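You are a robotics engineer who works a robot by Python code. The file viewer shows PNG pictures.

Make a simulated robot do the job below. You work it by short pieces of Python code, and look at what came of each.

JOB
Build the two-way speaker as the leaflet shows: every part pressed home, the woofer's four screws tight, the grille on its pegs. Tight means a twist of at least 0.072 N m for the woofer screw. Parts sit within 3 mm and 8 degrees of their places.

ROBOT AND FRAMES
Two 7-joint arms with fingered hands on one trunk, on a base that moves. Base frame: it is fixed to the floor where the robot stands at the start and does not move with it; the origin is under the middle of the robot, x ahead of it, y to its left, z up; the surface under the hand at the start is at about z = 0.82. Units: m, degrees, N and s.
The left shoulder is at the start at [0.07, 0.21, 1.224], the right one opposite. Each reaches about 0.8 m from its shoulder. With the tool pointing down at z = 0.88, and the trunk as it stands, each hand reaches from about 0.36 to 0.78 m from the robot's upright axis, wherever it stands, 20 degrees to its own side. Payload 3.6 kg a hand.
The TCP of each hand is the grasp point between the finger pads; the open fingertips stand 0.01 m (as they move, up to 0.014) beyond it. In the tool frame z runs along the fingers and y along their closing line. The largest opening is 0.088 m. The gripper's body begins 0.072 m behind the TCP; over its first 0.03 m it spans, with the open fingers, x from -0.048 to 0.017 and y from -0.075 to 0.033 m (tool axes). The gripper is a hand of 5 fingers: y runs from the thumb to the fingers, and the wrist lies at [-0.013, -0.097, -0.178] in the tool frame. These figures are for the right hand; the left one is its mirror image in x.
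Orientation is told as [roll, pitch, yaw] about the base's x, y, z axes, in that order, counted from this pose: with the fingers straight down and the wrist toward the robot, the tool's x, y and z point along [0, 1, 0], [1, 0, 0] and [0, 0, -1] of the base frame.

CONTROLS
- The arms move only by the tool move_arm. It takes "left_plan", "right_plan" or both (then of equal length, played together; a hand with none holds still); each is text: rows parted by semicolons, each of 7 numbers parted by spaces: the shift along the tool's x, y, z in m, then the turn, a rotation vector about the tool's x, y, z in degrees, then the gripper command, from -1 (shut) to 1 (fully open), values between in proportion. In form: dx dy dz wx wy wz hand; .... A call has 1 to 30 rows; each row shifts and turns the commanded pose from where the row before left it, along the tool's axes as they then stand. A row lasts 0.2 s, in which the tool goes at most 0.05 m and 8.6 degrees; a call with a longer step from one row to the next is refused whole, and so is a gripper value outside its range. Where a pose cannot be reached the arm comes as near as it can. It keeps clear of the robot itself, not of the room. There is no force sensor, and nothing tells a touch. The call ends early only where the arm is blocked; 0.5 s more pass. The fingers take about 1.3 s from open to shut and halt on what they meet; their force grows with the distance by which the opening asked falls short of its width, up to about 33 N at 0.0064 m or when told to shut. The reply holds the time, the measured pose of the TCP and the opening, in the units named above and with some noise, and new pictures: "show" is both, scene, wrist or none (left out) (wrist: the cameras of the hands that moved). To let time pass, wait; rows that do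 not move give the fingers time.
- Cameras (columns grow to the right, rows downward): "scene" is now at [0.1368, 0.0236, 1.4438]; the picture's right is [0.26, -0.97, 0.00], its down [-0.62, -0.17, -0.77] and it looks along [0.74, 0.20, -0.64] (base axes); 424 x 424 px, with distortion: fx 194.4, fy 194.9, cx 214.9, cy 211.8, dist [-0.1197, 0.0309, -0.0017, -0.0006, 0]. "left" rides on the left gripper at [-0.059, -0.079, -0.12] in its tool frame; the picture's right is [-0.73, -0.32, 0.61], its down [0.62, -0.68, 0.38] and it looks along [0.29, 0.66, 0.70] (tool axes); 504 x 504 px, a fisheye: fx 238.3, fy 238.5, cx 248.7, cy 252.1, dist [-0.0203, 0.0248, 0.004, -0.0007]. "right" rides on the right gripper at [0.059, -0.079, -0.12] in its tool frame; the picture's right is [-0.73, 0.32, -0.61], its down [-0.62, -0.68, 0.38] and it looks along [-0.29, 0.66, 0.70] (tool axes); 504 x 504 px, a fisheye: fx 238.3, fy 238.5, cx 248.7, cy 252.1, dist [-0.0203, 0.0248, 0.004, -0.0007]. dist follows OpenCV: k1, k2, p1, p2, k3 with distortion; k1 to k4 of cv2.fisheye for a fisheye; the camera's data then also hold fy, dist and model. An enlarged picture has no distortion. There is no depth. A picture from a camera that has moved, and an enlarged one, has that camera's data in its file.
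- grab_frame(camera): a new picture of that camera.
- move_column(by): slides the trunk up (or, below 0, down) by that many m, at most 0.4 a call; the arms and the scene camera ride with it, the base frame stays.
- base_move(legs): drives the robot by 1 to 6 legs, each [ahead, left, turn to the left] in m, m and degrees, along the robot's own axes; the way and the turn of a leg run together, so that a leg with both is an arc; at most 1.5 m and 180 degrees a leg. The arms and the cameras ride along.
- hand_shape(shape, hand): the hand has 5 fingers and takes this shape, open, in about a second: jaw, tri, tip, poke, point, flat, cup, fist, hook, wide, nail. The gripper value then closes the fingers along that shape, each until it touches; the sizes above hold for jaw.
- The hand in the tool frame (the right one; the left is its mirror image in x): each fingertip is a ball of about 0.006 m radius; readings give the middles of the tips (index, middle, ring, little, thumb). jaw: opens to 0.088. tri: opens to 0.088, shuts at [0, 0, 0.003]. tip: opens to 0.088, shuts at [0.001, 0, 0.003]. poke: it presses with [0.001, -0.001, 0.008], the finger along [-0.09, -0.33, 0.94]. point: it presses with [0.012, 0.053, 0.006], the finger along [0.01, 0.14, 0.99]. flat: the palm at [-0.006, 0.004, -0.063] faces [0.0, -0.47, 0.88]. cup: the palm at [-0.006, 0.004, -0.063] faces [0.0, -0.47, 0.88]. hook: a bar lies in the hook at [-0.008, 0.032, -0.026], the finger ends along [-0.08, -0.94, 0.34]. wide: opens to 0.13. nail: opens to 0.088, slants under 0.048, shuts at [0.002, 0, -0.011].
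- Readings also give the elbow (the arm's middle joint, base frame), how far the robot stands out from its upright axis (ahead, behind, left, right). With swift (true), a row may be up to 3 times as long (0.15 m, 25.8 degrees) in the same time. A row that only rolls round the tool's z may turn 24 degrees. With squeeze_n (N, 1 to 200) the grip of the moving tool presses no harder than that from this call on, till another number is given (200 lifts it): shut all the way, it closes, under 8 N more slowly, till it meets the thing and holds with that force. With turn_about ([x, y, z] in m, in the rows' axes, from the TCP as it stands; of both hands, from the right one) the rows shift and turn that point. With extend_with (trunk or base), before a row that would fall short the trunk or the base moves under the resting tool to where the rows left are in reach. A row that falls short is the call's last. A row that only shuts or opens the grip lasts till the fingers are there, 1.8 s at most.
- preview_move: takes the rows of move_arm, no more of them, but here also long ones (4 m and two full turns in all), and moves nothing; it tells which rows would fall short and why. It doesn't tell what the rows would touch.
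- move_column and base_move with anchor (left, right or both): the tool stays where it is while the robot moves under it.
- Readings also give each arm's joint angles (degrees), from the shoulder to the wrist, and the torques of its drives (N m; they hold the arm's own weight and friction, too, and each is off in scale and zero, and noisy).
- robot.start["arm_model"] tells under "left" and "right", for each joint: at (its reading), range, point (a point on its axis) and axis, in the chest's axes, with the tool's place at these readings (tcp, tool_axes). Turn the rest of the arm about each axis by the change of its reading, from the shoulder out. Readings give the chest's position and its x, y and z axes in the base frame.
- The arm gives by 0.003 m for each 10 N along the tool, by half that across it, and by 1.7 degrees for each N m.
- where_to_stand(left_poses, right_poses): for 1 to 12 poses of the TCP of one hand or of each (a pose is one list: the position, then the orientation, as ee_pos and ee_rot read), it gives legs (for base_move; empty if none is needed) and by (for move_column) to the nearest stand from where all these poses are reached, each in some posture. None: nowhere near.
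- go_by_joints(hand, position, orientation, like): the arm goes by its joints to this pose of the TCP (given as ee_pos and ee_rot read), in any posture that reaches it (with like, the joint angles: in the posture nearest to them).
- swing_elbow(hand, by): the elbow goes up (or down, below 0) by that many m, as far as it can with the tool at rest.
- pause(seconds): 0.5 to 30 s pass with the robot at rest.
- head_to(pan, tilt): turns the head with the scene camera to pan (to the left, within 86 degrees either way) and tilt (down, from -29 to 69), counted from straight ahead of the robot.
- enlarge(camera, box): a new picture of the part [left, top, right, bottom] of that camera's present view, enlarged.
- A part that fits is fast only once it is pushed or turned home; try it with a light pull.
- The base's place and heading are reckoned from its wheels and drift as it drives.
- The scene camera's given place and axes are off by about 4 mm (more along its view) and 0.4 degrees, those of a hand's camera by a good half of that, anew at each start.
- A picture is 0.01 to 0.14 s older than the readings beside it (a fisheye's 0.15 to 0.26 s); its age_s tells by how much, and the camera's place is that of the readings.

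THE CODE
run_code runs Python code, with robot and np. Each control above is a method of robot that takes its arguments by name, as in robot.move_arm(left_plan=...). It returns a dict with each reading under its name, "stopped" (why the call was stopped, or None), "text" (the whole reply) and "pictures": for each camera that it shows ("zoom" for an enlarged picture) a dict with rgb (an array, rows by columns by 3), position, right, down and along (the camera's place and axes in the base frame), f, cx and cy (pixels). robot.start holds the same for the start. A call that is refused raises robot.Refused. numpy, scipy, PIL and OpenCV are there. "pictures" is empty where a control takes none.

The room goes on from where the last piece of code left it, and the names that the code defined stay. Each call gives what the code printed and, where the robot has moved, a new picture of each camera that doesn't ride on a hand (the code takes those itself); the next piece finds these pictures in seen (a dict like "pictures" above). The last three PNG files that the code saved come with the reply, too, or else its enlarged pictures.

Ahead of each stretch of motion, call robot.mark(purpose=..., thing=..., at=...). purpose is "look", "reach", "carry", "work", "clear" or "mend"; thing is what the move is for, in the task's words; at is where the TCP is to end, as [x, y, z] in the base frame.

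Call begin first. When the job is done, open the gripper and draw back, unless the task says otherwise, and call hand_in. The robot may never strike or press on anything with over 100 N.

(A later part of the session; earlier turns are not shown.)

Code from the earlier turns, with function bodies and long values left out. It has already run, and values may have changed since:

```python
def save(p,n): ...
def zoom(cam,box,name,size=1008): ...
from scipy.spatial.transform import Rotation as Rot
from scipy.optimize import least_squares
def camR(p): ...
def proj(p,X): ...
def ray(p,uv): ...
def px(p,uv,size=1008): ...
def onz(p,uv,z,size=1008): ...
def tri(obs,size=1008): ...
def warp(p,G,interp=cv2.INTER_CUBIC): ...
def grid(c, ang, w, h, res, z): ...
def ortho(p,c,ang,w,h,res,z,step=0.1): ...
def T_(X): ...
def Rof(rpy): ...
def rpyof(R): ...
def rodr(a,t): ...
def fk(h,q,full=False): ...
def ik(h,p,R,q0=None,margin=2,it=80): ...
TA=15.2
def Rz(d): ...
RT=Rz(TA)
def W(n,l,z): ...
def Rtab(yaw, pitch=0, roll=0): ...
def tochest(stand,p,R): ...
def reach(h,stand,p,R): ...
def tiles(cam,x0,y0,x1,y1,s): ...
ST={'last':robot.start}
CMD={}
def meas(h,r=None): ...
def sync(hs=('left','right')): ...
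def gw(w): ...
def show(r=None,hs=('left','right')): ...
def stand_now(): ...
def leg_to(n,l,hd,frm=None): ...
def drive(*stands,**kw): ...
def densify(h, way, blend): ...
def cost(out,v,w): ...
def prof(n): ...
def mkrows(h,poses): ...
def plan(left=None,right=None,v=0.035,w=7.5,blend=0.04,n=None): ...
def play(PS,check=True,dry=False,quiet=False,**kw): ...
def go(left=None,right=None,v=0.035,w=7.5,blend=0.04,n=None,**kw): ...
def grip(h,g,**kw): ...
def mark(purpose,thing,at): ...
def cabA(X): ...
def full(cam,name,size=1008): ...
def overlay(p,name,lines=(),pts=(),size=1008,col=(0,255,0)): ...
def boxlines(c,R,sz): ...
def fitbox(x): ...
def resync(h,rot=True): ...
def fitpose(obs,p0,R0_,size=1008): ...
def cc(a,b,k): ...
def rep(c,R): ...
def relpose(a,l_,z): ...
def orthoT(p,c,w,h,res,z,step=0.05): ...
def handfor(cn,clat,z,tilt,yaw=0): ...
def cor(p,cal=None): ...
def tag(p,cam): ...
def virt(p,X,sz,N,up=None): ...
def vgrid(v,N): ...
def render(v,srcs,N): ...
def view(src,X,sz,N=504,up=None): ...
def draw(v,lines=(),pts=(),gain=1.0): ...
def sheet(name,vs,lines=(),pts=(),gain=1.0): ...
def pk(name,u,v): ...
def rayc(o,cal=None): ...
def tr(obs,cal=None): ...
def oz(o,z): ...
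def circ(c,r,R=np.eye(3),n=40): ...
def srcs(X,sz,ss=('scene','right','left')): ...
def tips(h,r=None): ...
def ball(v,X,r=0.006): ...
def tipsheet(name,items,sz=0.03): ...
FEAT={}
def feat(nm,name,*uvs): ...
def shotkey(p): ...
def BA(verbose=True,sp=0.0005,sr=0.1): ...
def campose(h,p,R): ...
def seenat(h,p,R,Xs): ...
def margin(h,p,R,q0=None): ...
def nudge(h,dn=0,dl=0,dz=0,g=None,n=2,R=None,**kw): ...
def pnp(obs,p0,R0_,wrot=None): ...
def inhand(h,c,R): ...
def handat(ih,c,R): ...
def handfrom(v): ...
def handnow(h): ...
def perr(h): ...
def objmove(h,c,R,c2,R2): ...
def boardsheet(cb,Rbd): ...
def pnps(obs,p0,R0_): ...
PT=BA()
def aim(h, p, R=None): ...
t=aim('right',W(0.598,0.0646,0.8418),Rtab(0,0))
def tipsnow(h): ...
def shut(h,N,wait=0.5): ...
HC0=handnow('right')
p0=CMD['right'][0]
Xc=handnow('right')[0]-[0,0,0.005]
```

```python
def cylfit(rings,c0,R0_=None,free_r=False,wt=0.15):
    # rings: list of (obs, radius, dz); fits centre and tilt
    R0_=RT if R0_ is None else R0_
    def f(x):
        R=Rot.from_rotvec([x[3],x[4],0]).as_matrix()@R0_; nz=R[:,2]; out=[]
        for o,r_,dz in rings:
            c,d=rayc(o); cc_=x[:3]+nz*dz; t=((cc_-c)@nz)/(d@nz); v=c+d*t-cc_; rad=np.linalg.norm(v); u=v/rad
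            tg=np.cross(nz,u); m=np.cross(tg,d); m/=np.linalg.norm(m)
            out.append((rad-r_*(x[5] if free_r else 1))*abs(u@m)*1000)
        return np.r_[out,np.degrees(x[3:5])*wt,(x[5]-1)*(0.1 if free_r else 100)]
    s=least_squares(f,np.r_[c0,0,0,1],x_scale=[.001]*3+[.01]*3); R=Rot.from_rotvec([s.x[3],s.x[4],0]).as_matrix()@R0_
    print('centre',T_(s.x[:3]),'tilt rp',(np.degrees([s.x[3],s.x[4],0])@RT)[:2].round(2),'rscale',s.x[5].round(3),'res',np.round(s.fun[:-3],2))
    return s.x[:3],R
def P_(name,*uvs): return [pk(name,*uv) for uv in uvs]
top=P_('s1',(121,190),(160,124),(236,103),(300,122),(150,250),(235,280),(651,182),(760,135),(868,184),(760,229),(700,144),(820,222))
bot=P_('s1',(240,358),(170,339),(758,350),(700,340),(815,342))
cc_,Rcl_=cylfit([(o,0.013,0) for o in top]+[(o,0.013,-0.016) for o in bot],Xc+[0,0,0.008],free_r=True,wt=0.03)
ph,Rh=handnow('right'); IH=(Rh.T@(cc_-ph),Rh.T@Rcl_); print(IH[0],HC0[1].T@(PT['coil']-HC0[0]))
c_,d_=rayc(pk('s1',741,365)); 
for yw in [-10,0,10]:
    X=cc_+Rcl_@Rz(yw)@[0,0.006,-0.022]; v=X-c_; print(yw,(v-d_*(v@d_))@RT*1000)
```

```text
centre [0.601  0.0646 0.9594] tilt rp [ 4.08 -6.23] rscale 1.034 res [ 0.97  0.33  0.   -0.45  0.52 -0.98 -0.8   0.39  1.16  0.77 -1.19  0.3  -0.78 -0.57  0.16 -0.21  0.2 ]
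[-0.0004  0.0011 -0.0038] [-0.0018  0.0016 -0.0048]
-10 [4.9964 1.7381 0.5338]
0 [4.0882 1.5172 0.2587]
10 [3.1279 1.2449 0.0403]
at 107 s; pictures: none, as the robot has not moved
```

```python
def gfit(c0,R0_,pts=(),rings=(),edges=(),sils=(),tiltw=0.01,yaww=0.01,free_s=False,ow=0.1,ref=None,quiet=False):
    # pts: (obs,local pt); rings: (obs,radius,dz[,cx,cy]); edges: (obs,localA,localB); sils: (obs,radius) cylinder silhouettes
    allo=[t[0] for t in list(pts)+list(rings)+list(edges)+list(sils)]
    keys=[]
    for o in allo:
        k=shotkey(o[0])
        if not any(k[0]==j[0] and np.linalg.norm(np.array(k[1:])-j[1:])<0.0006 for j in keys): keys.append(k)
    def ki(o):
        k=shotkey(o[0]); return [i for i,j in enumerate(keys) if k[0]==j[0] and np.linalg.norm(np.array(k[1:])-j[1:])<0.0006][0]
    RY={id(o):(ki(o),)+rayc(o) for o in allo}
    wts=np.array([ow*(5 if (ref and k[0]==ref) else 1) for k in keys])
    def f(x):
        R=Rot.from_rotvec(RT@x[3:6]).as_matrix()@R0_; nz=R[:,2]; s=x[6]; off=x[7:].reshape(-1,3); out=[]
        for o,pt in pts:
            i,c,d=RY[id(o)]; v=x[:3]+R@(np.array(pt,float)*s)-c-off[i]; out+=list((v-d*(v@d))*1000)
        for t_ in rings:
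            o,r_,dz=t_[:3]; i,c,d=RY[id(o)]; c=c+off[i]; q=x[:3]+s*(R@np.array([t_[3] if len(t_)>3 else 0,t_[4] if len(t_)>3 else 0,dz]))
            v=c+d*((q-c)@nz)/(d@nz)-q; rad=np.linalg.norm(v); u=v/rad; m=np.cross(np.cross(nz,u),d); m/=np.linalg.norm(m); out.append((rad-r_*s)*abs(u@m)*1000)
        for o,a,b in edges:
            i,c,d=RY[id(o)]; A=x[:3]+R@np.array(a,float)*s; m=np.cross(R@(np.array(b,float)-a),d); m/=np.linalg.norm(m); out.append((A-c-off[i])@m*1000)
        for o,r_ in sils:
            i,c,d=RY[id(o)]; m=np.cross(nz,d); m/=np.linalg.norm(m); out.append((abs((x[:3]-c-off[i])@m)-r_*s)*1000)
        return np.r_[out,np.degrees(x[3:5])*tiltw,np.degrees(x[5])*yaww,(s-1)*(0.5 if free_s else 300),(off*wts[:,None]).ravel()*1000,(x[:3]-c0)*3]
    s=least_squares(f,np.r_[c0,0,0,0,1,np.zeros(3*len(keys))],x_scale=[.001]*3+[.01]*4+[.001]*3*len(keys)); R=Rot.from_rotvec(RT@s.x[3:6]).as_matrix()@R0_
    nres=3*len(pts)+len(rings)+len(edges)+len(sils); off=s.x[7:].reshape(-1,3)
    if not quiet: print('centre',T_(s.x[:3]),'rpy',Rot.from_matrix(RT.T@R).as_euler('xyz',degrees=True).round(2),'s',s.x[6].round(3),'rms %.2f max %.2f'%(np.sqrt((s.fun[:nres]**2).mean()),np.abs(s.fun[:nres]).max()),{k[0]:(o@RT*1000).round(1).tolist() for k,o in zip(keys,off)})
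    gfit.off={k[0]:o for k,o in zip(keys,off)}; gfit.res=s.fun[:nres]
    return s.x[:3],R
cc_,Rcl_=gfit(Xc+[0,0,0.008],RT,rings=[(o,0.013,0) for o in top]+[(o,0.013,-0.016) for o in bot],free_s=True,ref='right')
print(gfit.res.round(2))
ph,Rh=handnow('right'); IH=(Rh.T@(cc_-ph),Rh.T@Rcl_); print(IH[0])
c_,d_=rayc(pk('s1',741,365)); c_=c_+gfit.off['left']
for yw in [-10,0,10]:
    X=cc_+Rcl_@Rz(yw)@[0,0.006,-0.022]; v=X-c_; print(yw,(v-d_*(v@d_))@RT*1000)
```

```text
centre [0.601  0.0664 0.9613] rpy [-0.99 -1.7   0.01] s 0.979 rms 0.11 max 0.20 {'right': [-0.1, -0.0, -0.1], 'left': [2.4, 0.2, 1.3]}
[-0.03  0.11  0.05 -0.19 -0.17 -0.09  0.05  0.2   0.01  0.12 -0.11  0.07  0.15  0.02  0.07 -0.1  -0.07]
[ 0.0014  0.0011 -0.0057]
-10 [ 1.2895  0.5957 -0.1378]
0 [ 0.3865  0.3447 -0.3527]
10 [-0.567   0.0361 -0.4979]
at 107 s; pictures: none, as the robot has not moved
```

```python
import inspect
def gfit(c0,R0_,pts=(),rings=(),edges=(),sils=(),stat=(),tiltw=0.01,yaww=0.01,free_s=False,ow=0.05,ref=None,quiet=False):
    allo=[t[0] for t in list(pts)+list(rings)+list(edges)+list(sils)+list(stat)]
    keys=[]
    def same(k,j): return k[0]==j[0] and np.linalg.norm(np.array(k[1:])-j[1:])<0.0006
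    for o in allo:
        k=shotkey(o[0])
        if not any(same(k,j) for j in keys): keys.append(k)
    RY={id(o):([i for i,j in enumerate(keys) if same(shotkey(o[0]),j)][0],)+rayc(o) for o in allo}
    wts=np.array([ow*(8 if (ref and k[0]==ref) else 1) for k in keys])
    def f(x):
        R=Rot.from_rotvec(RT@x[3:6]).as_matrix()@R0_; nz=R[:,2]; s=x[6]; off=x[7:].reshape(-1,3); out=[]
        for o,pt in pts:
            i,c,d=RY[id(o)]; v=x[:3]+R@(np.array(pt,float)*s)-c-off[i]; out+=list((v-d*(v@d))*1000)
        for t_ in rings:
            o,r_,dz=t_[:3]; i,c,d=RY[id(o)]; c=c+off[i]; q=x[:3]+s*(R@np.array([t_[3] if len(t_)>3 else 0,t_[4] if len(t_)>3 else 0,dz]))
            v=c+d*((q-c)@nz)/(d@nz)-q; rad=np.linalg.norm(v); u=v/rad; m=np.cross(np.cross(nz,u),d); m/=np.linalg.norm(m); out.append((rad-r_*s)*abs(u@m)*1000)
        for o,a,b in edges:
            i,c,d=RY[id(o)]; A=x[:3]+R@np.array(a,float)*s; m=np.cross(R@(np.array(b,float)-a),d); m/=np.linalg.norm(m); out.append((A-c-off[i])@m*1000)
        for o,r_ in sils:
            i,c,d=RY[id(o)]; m=np.cross(nz,d); m/=np.linalg.norm(m); out.append((abs((x[:3]-c-off[i])@m)-r_*s)*1000)
        for o,X in stat:
            i,c,d=RY[id(o)]; v=X-c-off[i]; out+=list((v-d*(v@d))*1000)
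        return np.r_[out,np.degrees(x[3:5])*tiltw,np.degrees(x[5])*yaww,(s-1)*(0.5 if free_s else 300),(off*wts[:,None]).ravel()*1000,(x[:3]-c0)*3]
    s=least_squares(f,np.r_[c0,0,0,0,1,np.zeros(3*len(keys))],x_scale=[.001]*3+[.01]*4+[.001]*3*len(keys)); R=Rot.from_rotvec(RT@s.x[3:6]).as_matrix()@R0_
    nres=3*len(pts)+len(rings)+len(edges)+len(sils)+3*len(stat); off=s.x[7:].reshape(-1,3)
    if not quiet: print('centre',T_(s.x[:3]),'rpy',Rot.from_matrix(RT.T@R).as_euler('xyz',degrees=True).round(2),'s',s.x[6].round(3),'rms %.2f max %.2f'%(np.sqrt((s.fun[:nres]**2).mean()),np.abs(s.fun[:nres]).max()),{k[0]:(o@RT*1000).round(1).tolist() for k,o in zip(keys,off)})
    gfit.off={k[0]:o for k,o in zip(keys,off)}; gfit.res=s.fun[:nres]
    return s.x[:3],R
SO=(PT['B_ol']+PT['B_or'])/2; SY=(PT['B_yl']+PT['B_yr'])/2; yawC=0.75; RC=Rz(TA+yawC)
t=objmove('right',cc_,Rcl_@Rz(1.5),SO+[0,0,0.0157+0.011],RC)
go(right=[(t[0]+[0,0,0.088],t[1]),t],v=0.03,blend=0.03)
perr('right'); print([ST['last']['right_fingertips'][i] for i in (0,1,4)])
Xc=SO+[0,0,0.008]
sheet('s1',[view('right',Xc,0.075,1008)],gain=1.4,pts=[PT[k] for k in ['B_ol','B_or','B_fl','B_nl']]); sheet('s2',[view('left',Xc,0.075,1008)],gain=1.4,pts=[PT[k] for k in ['B_ol','B_or','B_fl','B_nl']])
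```

```text
right T [0.4675 0.1762 0.8714] err mm [ 1.3 -0.5 -1. ] deg [-0.1 -0.1  0.1] w 0.0197 q [  92   -2 -124  109   46  -75  129] elb [ 0.44 -0.07  1.22]
right now [0.4663 0.1787 0.8712] err [ 0.2  2.  -1.2] [-0.2   0.19  0.3 ]
[[0.0074, 0.0154, 0.0031], [-0.007, 0.0145, 0.0038], [-0.0014, -0.0162, 0.0013]]
at 110 s; pictures: scene, s1.png, s2.png
```

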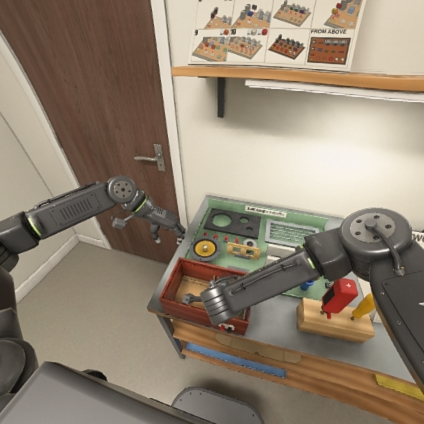

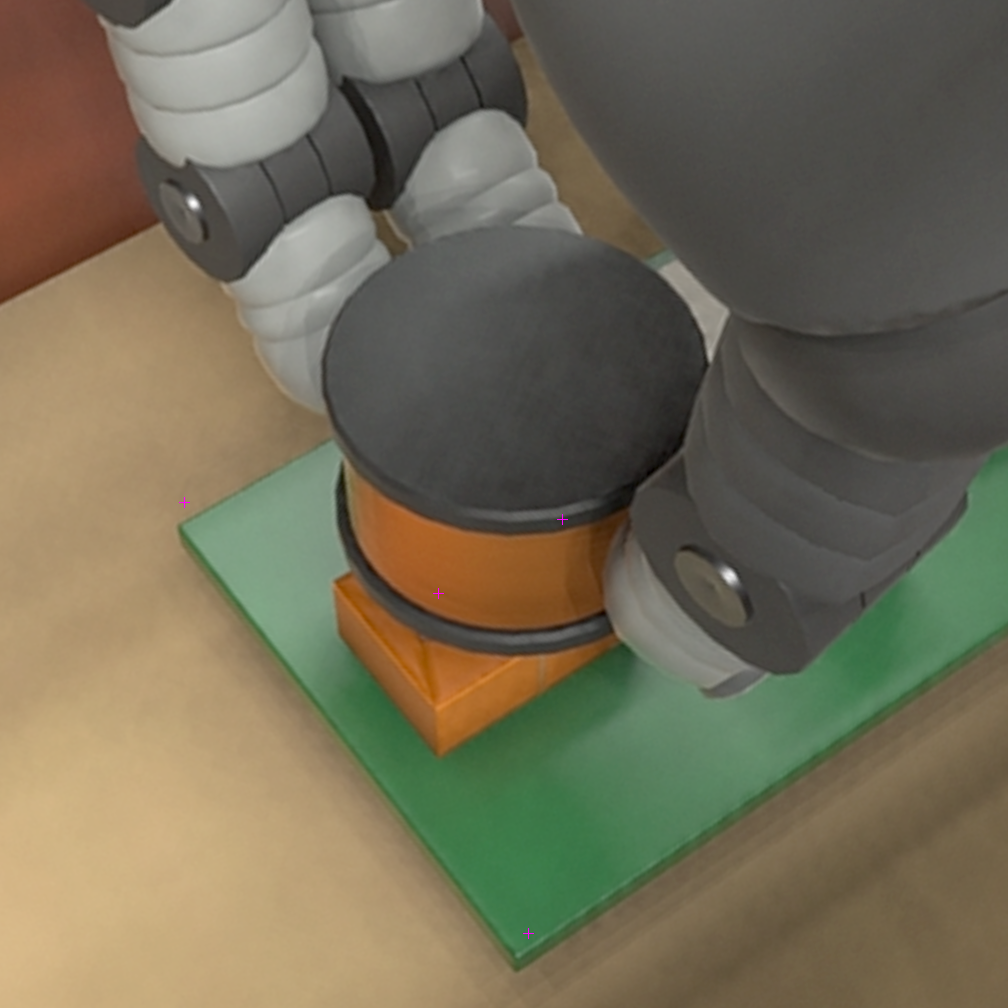

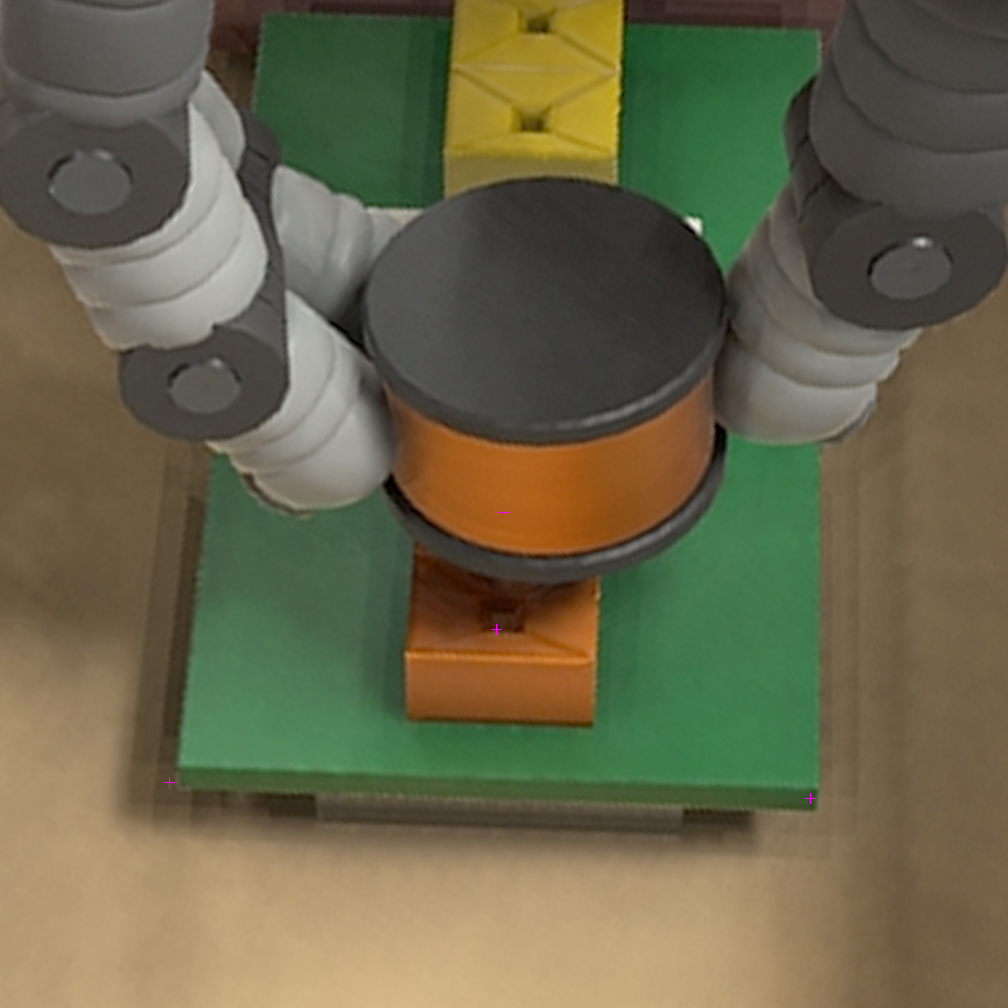

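```python
B0=W(0.4707,0.1521,0.842)
def Bp(x,y,z): return B0+RC@np.array([x,y,z])
top=P_('s1',(324,370),(360,286),(440,237),(520,226),(640,259),(706,360),(400,480),(520,511))+P_('s2',(364,305),(420,213),(545,177),(670,211),(727,305),(545,427),(420,394),(680,388))
bot=P_('s1',(520,653),(420,635),(360,584))+P_('s2',(555,583),(450,563),(660,556))
st=[(pk('s1',179,526),Bp(0.024,0.042,0)),(pk('s1',515,958),Bp(-0.024,0.042,0)),(pk('s1',333,582),Bp(0.007,0.037,0.008)),(pk('s1',438,708),Bp(-0.007,0.037,0.008)),
    (pk('s2',180,767),Bp(0.024,0.042,0)),(pk('s2',818,788),Bp(-0.024,0.042,0)),(pk('s2',507,619),Bp(0,0.033,0.008)),(pk('s2',406,652),Bp(0.007,0.037,0.008)),(pk('s2',596,658),Bp(-0.007,0.037,0.008)),(pk('s2',262,15),Bp(0.024,-0.042,0)),(pk('s2',821,30),Bp(-0.024,-0.042,0))]
cc_,Rcl_=gfit(SO+[0,0,0.027],RC,rings=[(o,0.013,0) for o in top]+[(o,0.013,-0.016) for o in bot],stat=st,free_s=True)
print(gfit.res.round(2)); print('bottom rel socket',RC.T@(cc_+Rcl_@[0,0,-0.016]-Bp(0,0.027,0.008))*1000)
```

```text
centre [0.468  0.1786 0.8777] rpy [1.9  1.61 0.78] s 0.99 rms 0.24 max 0.58 {'right': [0.7, -1.3, 0.5], 'left': [0.6, 0.4, -0.7]}
[-0.01  0.01  0.06  0.03  0.12 -0.23 -0.48 -0.57 -0.13 -0.08 -0.02  0.    0.32  0.2   0.05  0.52 -0.36 -0.08 -0.12  0.18  0.11  0.39  0.58  0.05  0.4  -0.05
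 -0.29  0.02  0.4  -0.26  0.29  0.29 -0.17  0.19 -0.03  0.11 -0.09 -0.33  0.09 -0.13  0.1   0.03  0.01 -0.29  0.16 -0.21 -0.2   0.22 -0.23 -0.34 -0.06 -0.08
 -0.13  0.12 -0.17]
bottom rel socket [-2.7749  0.1031 11.7275]
at 110 s; pictures: none, as the robot has not moved
```

```python
mark('work','coil',W(0.4703,0.179,0.861))
Dq=Rot.from_rotvec(RT@np.radians([-1.0,-0.8,0])).as_matrix()
cb_=cc_+Rcl_@[0,0,-0.016]
t=objmove('right',cb_,RC,Bp(0,0.027,0.008+0.0072),Dq@RC)
go(right=[t],v=0.003)
perr('right'); print([ST['last']['right_fingertips'][i] for i in (0,1,4)])
def coilsheet():
    ln=[circ(Bp(0,0.027,0.008+0.007),0.01287),circ(Bp(0,0.027,0.008+0.0228),0.01287)]
    pts=[Bp(0.024,0.042,0),Bp(-0.024,0.042,0),Bp(0.007,0.037,0.008),Bp(-0.007,0.037,0.008)]
    sheet('s1',[view('right',Xc,0.075,1008)],gain=1.4,pts=pts); sheet('s2',[view('left',Xc,0.075,1008)],gain=1.4,pts=pts)
coilsheet()
```

```text
right T [0.4697 0.1758 0.8678] err mm [ 1.  -1.  -0.1] deg [0.  0.  0.2] w 0.0197 q [  89   -2 -124  108   44  -77  127] elb [ 0.45 -0.07  1.21]
right now [0.4699 0.1775 0.8669] err [ 1.2  0.7 -1. ] [-0.18  0.21  0.32]
[[0.007, 0.0171, 0.0028], [-0.007, 0.0145, 0.0038], [0.0005, -0.016, 0.0016]]
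at 111 s; pictures: scene, s1.png, s2.png
```

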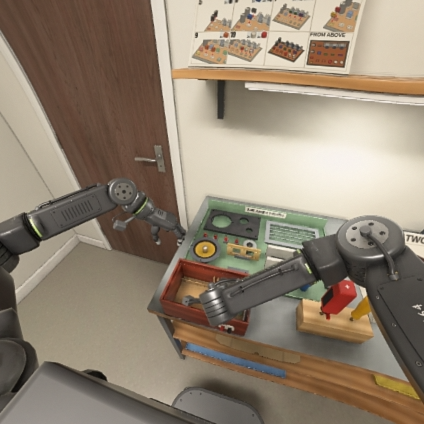

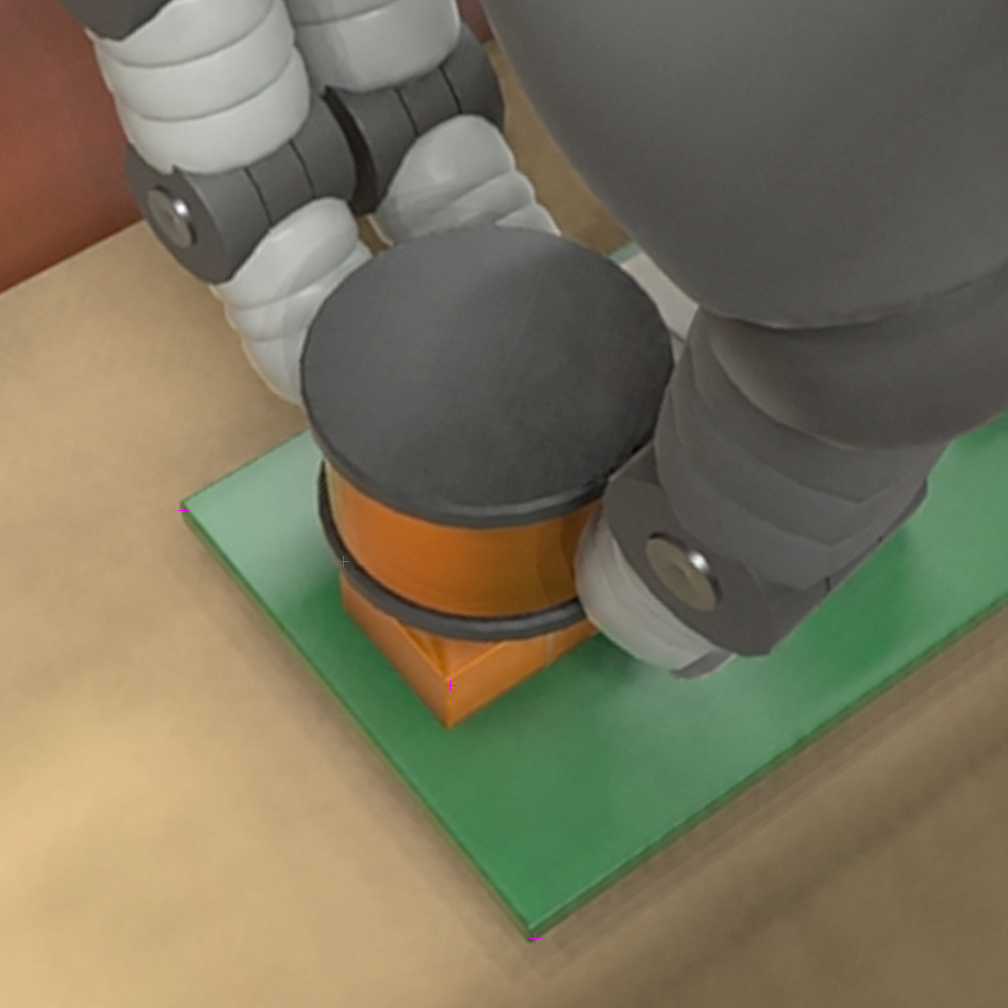

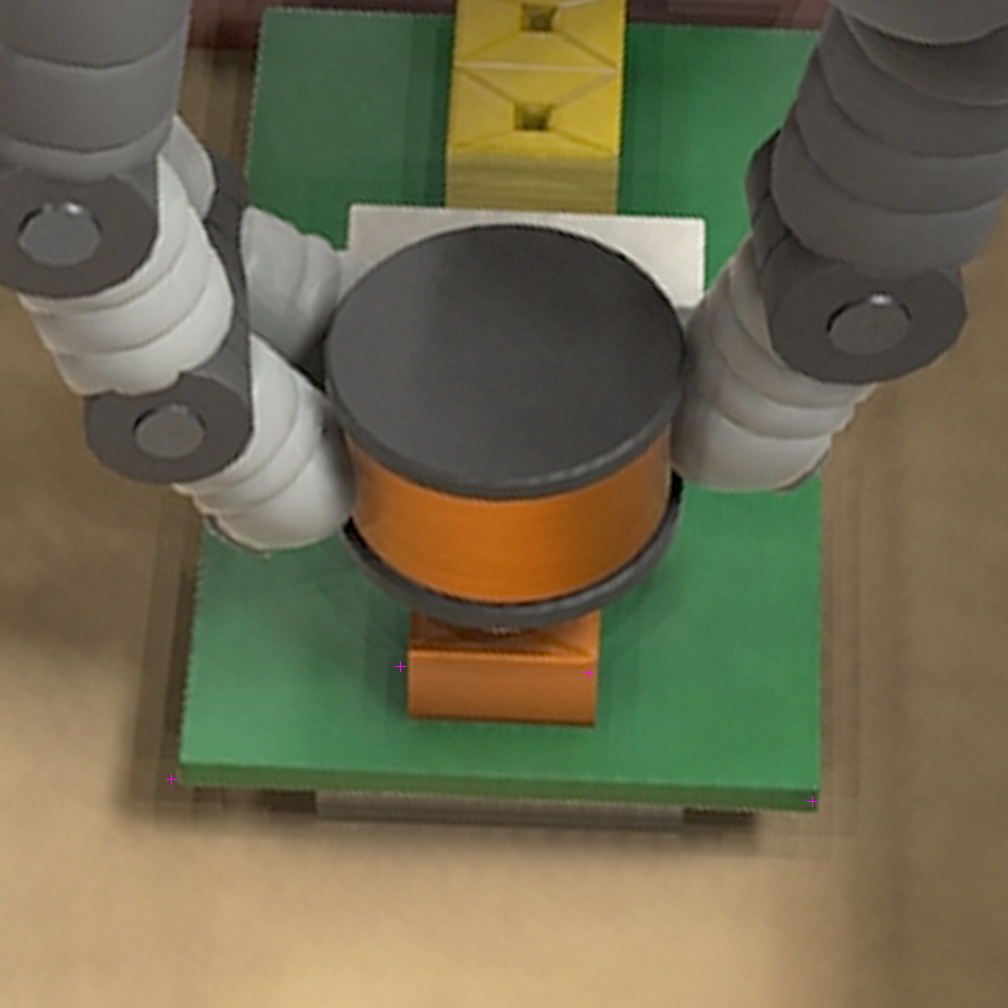

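```python
top=P_('s1',(301,372),(340,283),(420,236),(495,225),(610,259),(672,362),(380,478),(495,507))+P_('s2',(325,355),(382,262),(508,225),(630,259),(685,355),(506,478),(382,445),(640,438))
bot=P_('s1',(500,639),(400,621),(340,570))+P_('s2',(515,628),(410,608),(620,599))
st=[(pk('s1',181,504),Bp(0.024,0.042,0)),(pk('s1',531,932),Bp(-0.024,0.042,0)),(pk('s1',449,679),Bp(-0.007,0.037,0.008)),
    (pk('s2',181,764),Bp(0.024,0.042,0)),(pk('s2',819,788),Bp(-0.024,0.042,0)),(pk('s2',408,650),Bp(0.007,0.037,0.008)),(pk('s2',597,657),Bp(-0.007,0.037,0.008)),(pk('s2',265,10),Bp(0.024,-0.042,0))]
cc_,Rcl_=gfit(SO+[0,0,0.027],RC,rings=[(o,0.013,0) for o in top]+[(o,0.013,-0.016) for o in bot],stat=st,free_s=True)
print('bottom rel socket',RC.T@(cc_+Rcl_@[0,0,-0.016]-Bp(0,0.027,0.008))*1000)
```

```text
centre [0.4707 0.1798 0.873 ] rpy [0.55 1.02 0.76] s 0.985 rms 0.11 max 0.28 {'right': [-0.6, 0.2, -0.4], 'left': [0.7, 0.2, -1.4]}
bottom rel socket [0.0329 0.8278 6.9681]
at 111 s; pictures: none, as the robot has not moved
```

```python
p0=CMD['right'][0]
go(right=[(p0+W(0,-0.0008,-0.0005),),(p0+W(0,-0.0008,-0.006),)],v=0.002,blend=0.0004)
perr('right'); print([ST['last']['right_fingertips'][i] for i in (0,1,4)],ST['last']['right_joint torques'])
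coilsheet()
```

```text
right T [0.4697 0.1757 0.862 ] err mm [ 0.9 -0.3  0.1] deg [ 0.1 -0.1  0.2] w 0.0204 q [  88   -1 -124  107   43  -77  127] elb [ 0.44 -0.07  1.2 ]
right now [0.4692 0.1771 0.8622] err [0.4 1.1 0.3] [-0.06  0.17  0.29]
[[0.0072, 0.0161, 0.0031], [-0.007, 0.0145, 0.0038], [0.0005, -0.016, 0.0016]] [9.25, 0.14, 3.09, -0.41, -0.04, 0.13, -0.06]
at 112 s; pictures: scene, s1.png, s2.png
```

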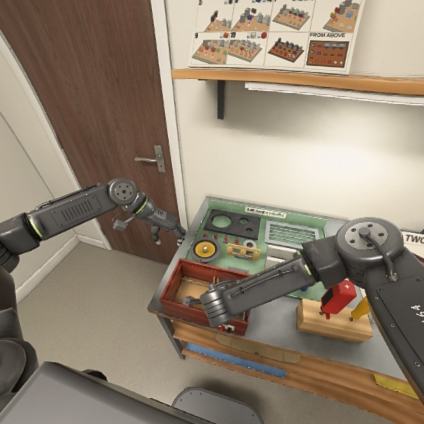

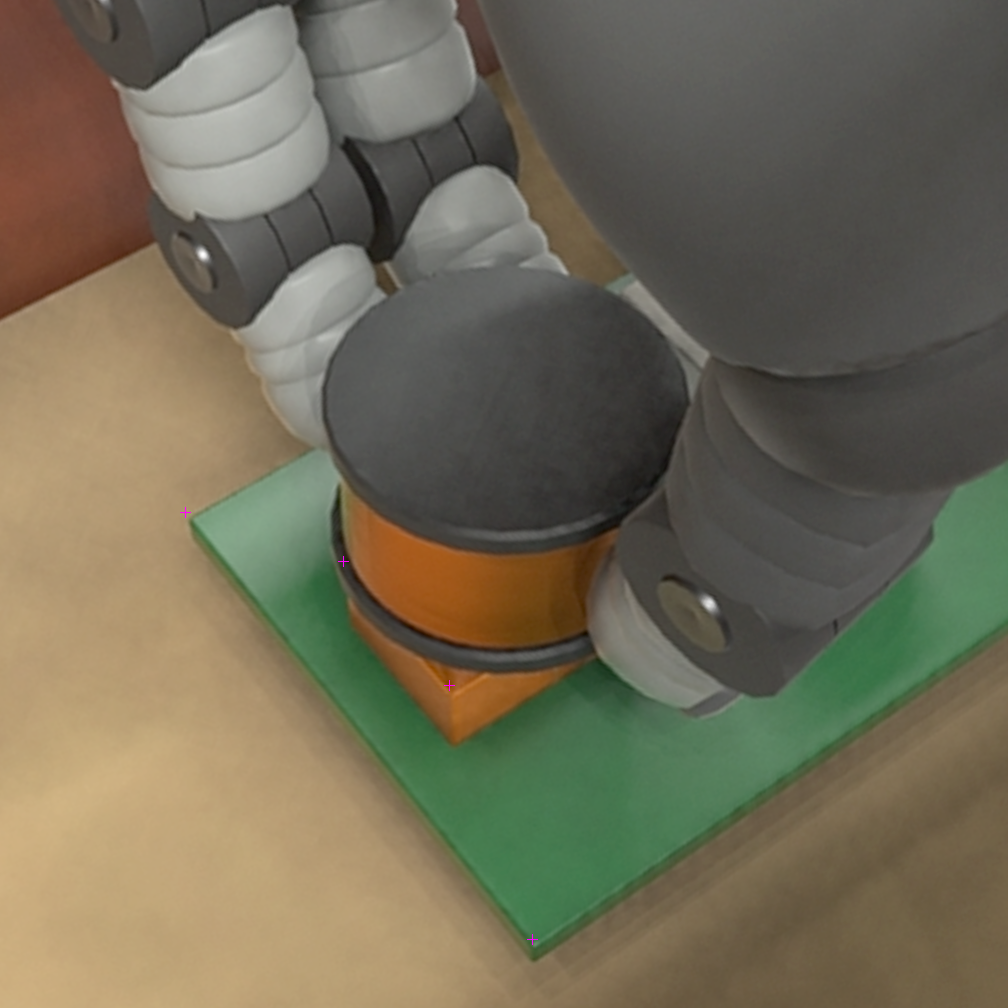

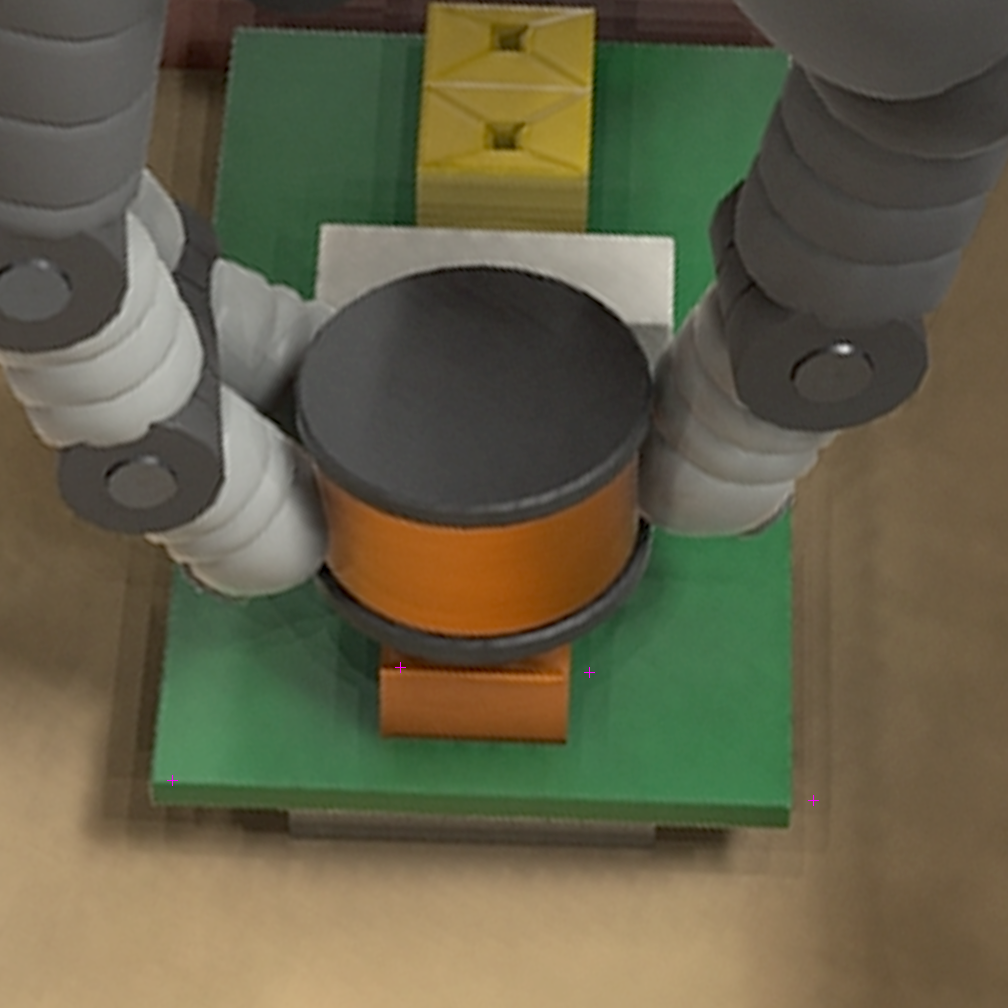

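```python
nudge('right',0,0,-0.0065,n=5,squeeze_n=15)
perr('right'); print([ST['last']['right_fingertips'][i] for i in (0,1,4)],ST['last']['right_joint torques'])
coilsheet()
```

```text
right T [0.4705 0.1749 0.8588] err mm [ 1.7 -1.2  3.4] deg [-0.1 -0.2  0.3] w 0.0198 q [  87   -1 -124  107   42  -78  126] elb [ 0.44 -0.08  1.2 ]
right now [0.4699 0.1776 0.8586] err [1.2 1.6 3.2] [-0.06 -0.05  0.23]
[[0.0072, 0.0161, 0.0031], [-0.007, 0.0141, 0.0023], [0.0005, -0.016, 0.0016]] [7.27, 0.07, 1.88, 0.67, 0.47, 0.57, -0.1]
at 114 s; pictures: scene, s1.png, s2.png
```

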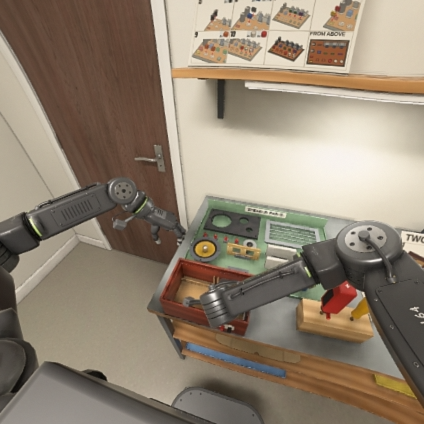

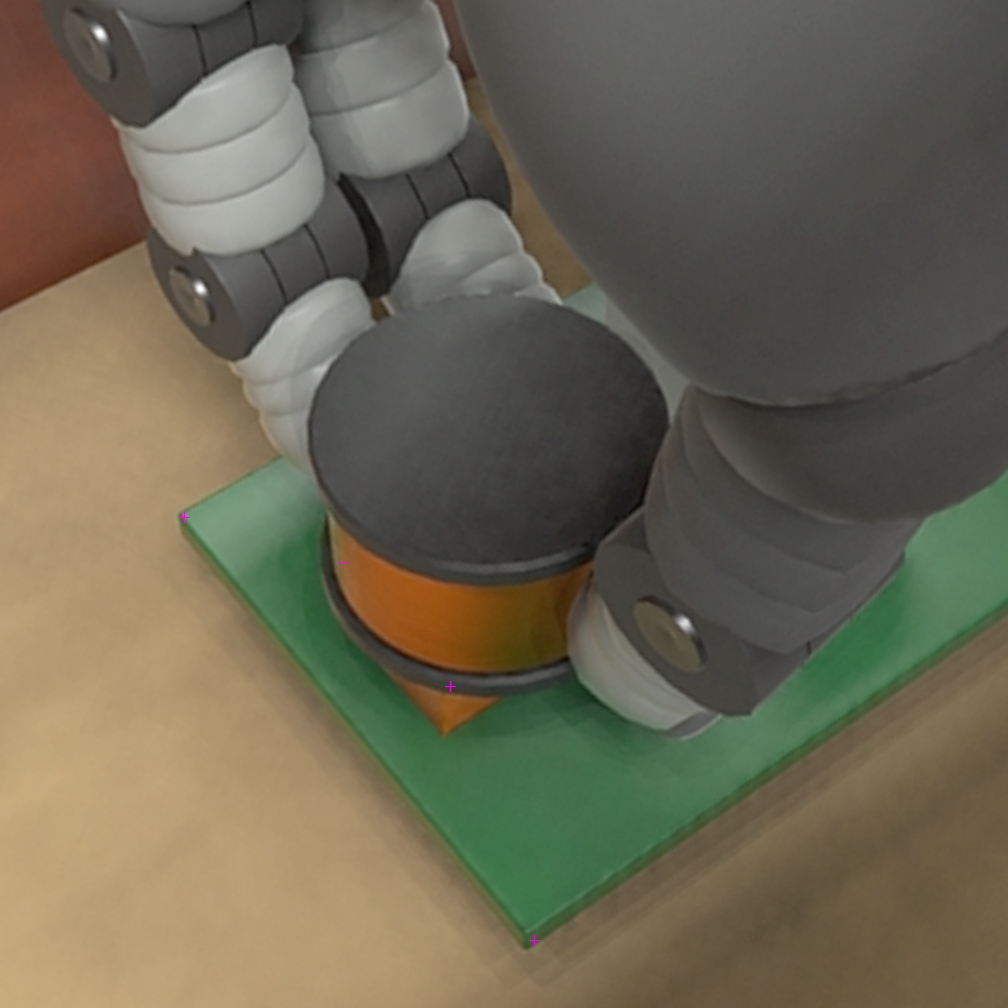

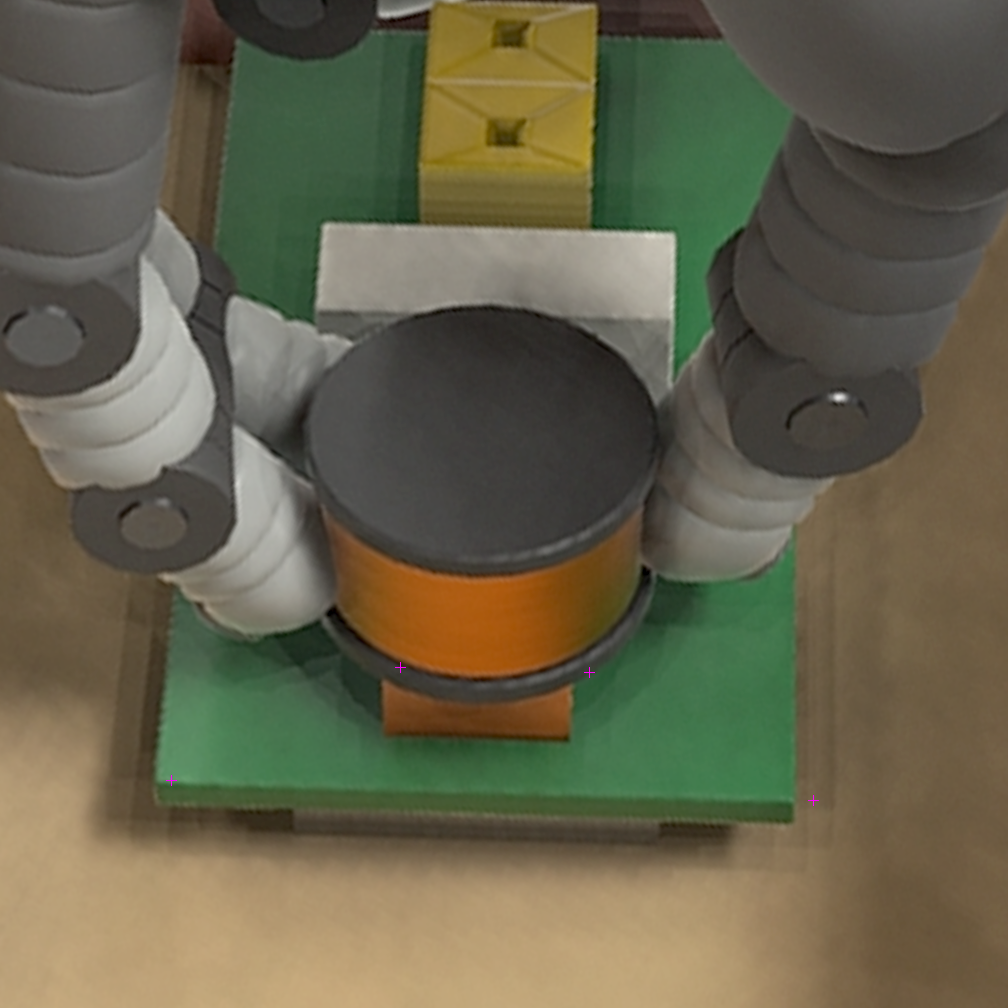

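```python
top=P_('s1',(308,432),(345,347),(420,303),(495,294),(610,328),(668,420),(385,538),(495,566))+P_('s2',(303,432),(360,340),(486,305),(606,340),(660,432),(484,556),(360,522),(615,515))
bot=P_('s1',(500,694),(400,676))+P_('s2',(490,702),(390,683),(595,673))
st=[(pk('s1',178,517),Bp(0.024,0.042,0)),(pk('s1',526,940),Bp(-0.024,0.042,0)),(pk('s1',446,737),Bp(-0.007,0.037,0.0)),
    (pk('s2',156,785),Bp(0.024,0.042,0)),(pk('s2',794,802),Bp(-0.024,0.042,0)),(pk('s2',385,735),Bp(0.007,0.037,0.0)),(pk('s2',570,740),Bp(-0.007,0.037,0.0))]
cc_,Rcl_=gfit(SO+[0,0,0.017],RC,rings=[(o,0.013,0) for o in top]+[(o,0.013,-0.016) for o in bot],stat=st,free_s=True)
print('bottom rel socket',RC.T@(cc_+Rcl_@[0,0,-0.0158]-Bp(0,0.027,0.008))*1000)
nudge('right',0,0,-0.003,n=3); perr('right')
va=view('left',Xc,0.075)
nudge('right',0,0,0.009,n=4); perr('right'); print(ST['last']['right_joint torques'])
sheet('s1',[va,view('left',Xc,0.075)],gain=1.4)
```

```text
centre [0.4704 0.1794 0.8663] rpy [1.1  0.3  0.75] s 0.992 rms 0.12 max 0.21 {'right': [-0.6, -0.2, 0.1], 'left': [-1.3, 0.2, 0.6]}
bottom rel socket [-0.0008  0.6446  0.4705]
right T [0.4703 0.1752 0.8579] err mm [ 1.5 -0.8  5.5] deg [-0.1 -0.2  0.3] w 0.0199 q [  87   -1 -124  106   42  -78  126] elb [ 0.44 -0.08  1.2 ]
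right now [0.4703 0.1777 0.8579] err [1.5 1.7 5.5] [-0.09 -0.15  0.22]
right T [0.4697 0.1756 0.8601] err mm [ 0.9 -0.4 -1.3] deg [-0.1  0.   0.2] w 0.0191 q [  87   -1 -123  107   42  -78  126] elb [ 0.45 -0.08  1.2 ]
right now [0.4699 0.179  0.8587] err [ 1.1  2.9 -2.7] [-0.03  0.17  0.24]
[10.78, -0.77, 5.15, 0.49, -0.26, -0.13, 0.06]
at 115 s; pictures: scene, s1.png
```

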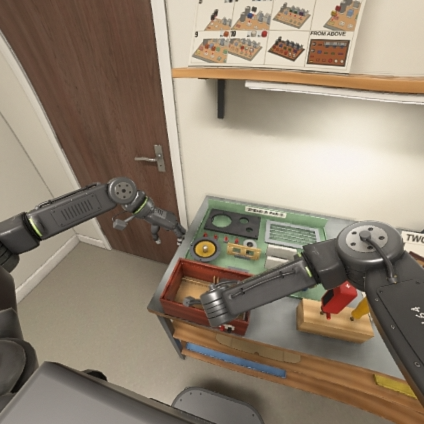

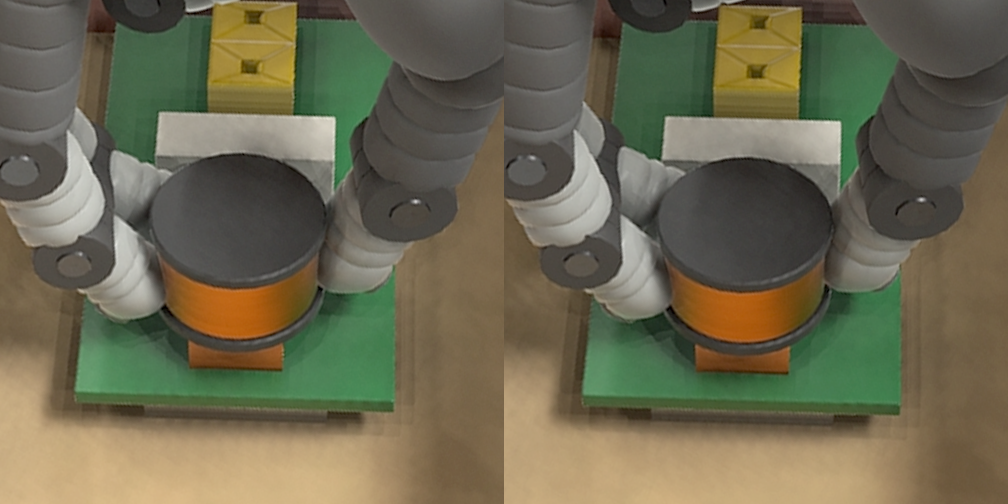

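```python
mark('clear','coil',W(0.66,-0.12,0.99))
nudge('right',0,0,-0.001,g=gw(0.04),n=1,quiet=True,squeeze_n=200)
grip('right',gw(0.04),quiet=True)
p0=CMD['right'][0]
OR_=(W(0.655,-0.115,0.995),Rtab(75,0))
print(seenat('right',*OR_,[W(0.598,0.01,0.84),W(0.598,0.01,0.95),W(0.47,0.125,0.87),W(0.67,0.01,0.87),W(0.47,0.27,0.9)]),margin('right',*OR_))
go(right=[(p0+W(0.0,0.0,0.11),),(W(0.60,0.03,1.01),Rtab(35,0)),OR_+(gw(0.04),)],blend=0.05)
Xp=W(0.69,0.01,0.855)
sheet('s1',[view('scene',Xp,0.15),view('right',Xp,0.15),view('left',Xp,0.15),view('scene',W(0.69,0.15,0.85),0.15)],gain=1.2)
sheet('s2',[view('scene',W(0.475,0.26,0.86),0.19,1008)],gain=1.5)
sheet('s3',[view('left',W(0.47,0.25,0.85),0.19,1008)],gain=1.5)
```

```text
[[308.0, 449.0], [376.0, 348.0], [241.0, 247.0], [417.0, 477.0], [328.0, 160.0]] (array([ 79.,  47., -82.,  71., 114., -65., -58.]), np.float64(0.0), array([ 0.37, -0.31,  1.19]))
right T [ 0.6571 -0.1162  0.9954] err mm [ 2.1 -1.2  0.4] deg [-0.2  0.1 -0.2] w 0.0394 q [  91   47 -102   72  126  -58  -62] elb [ 0.37 -0.31  1.23]
at 122 s; pictures: scene, s1.png, s2.png, s3.png
```

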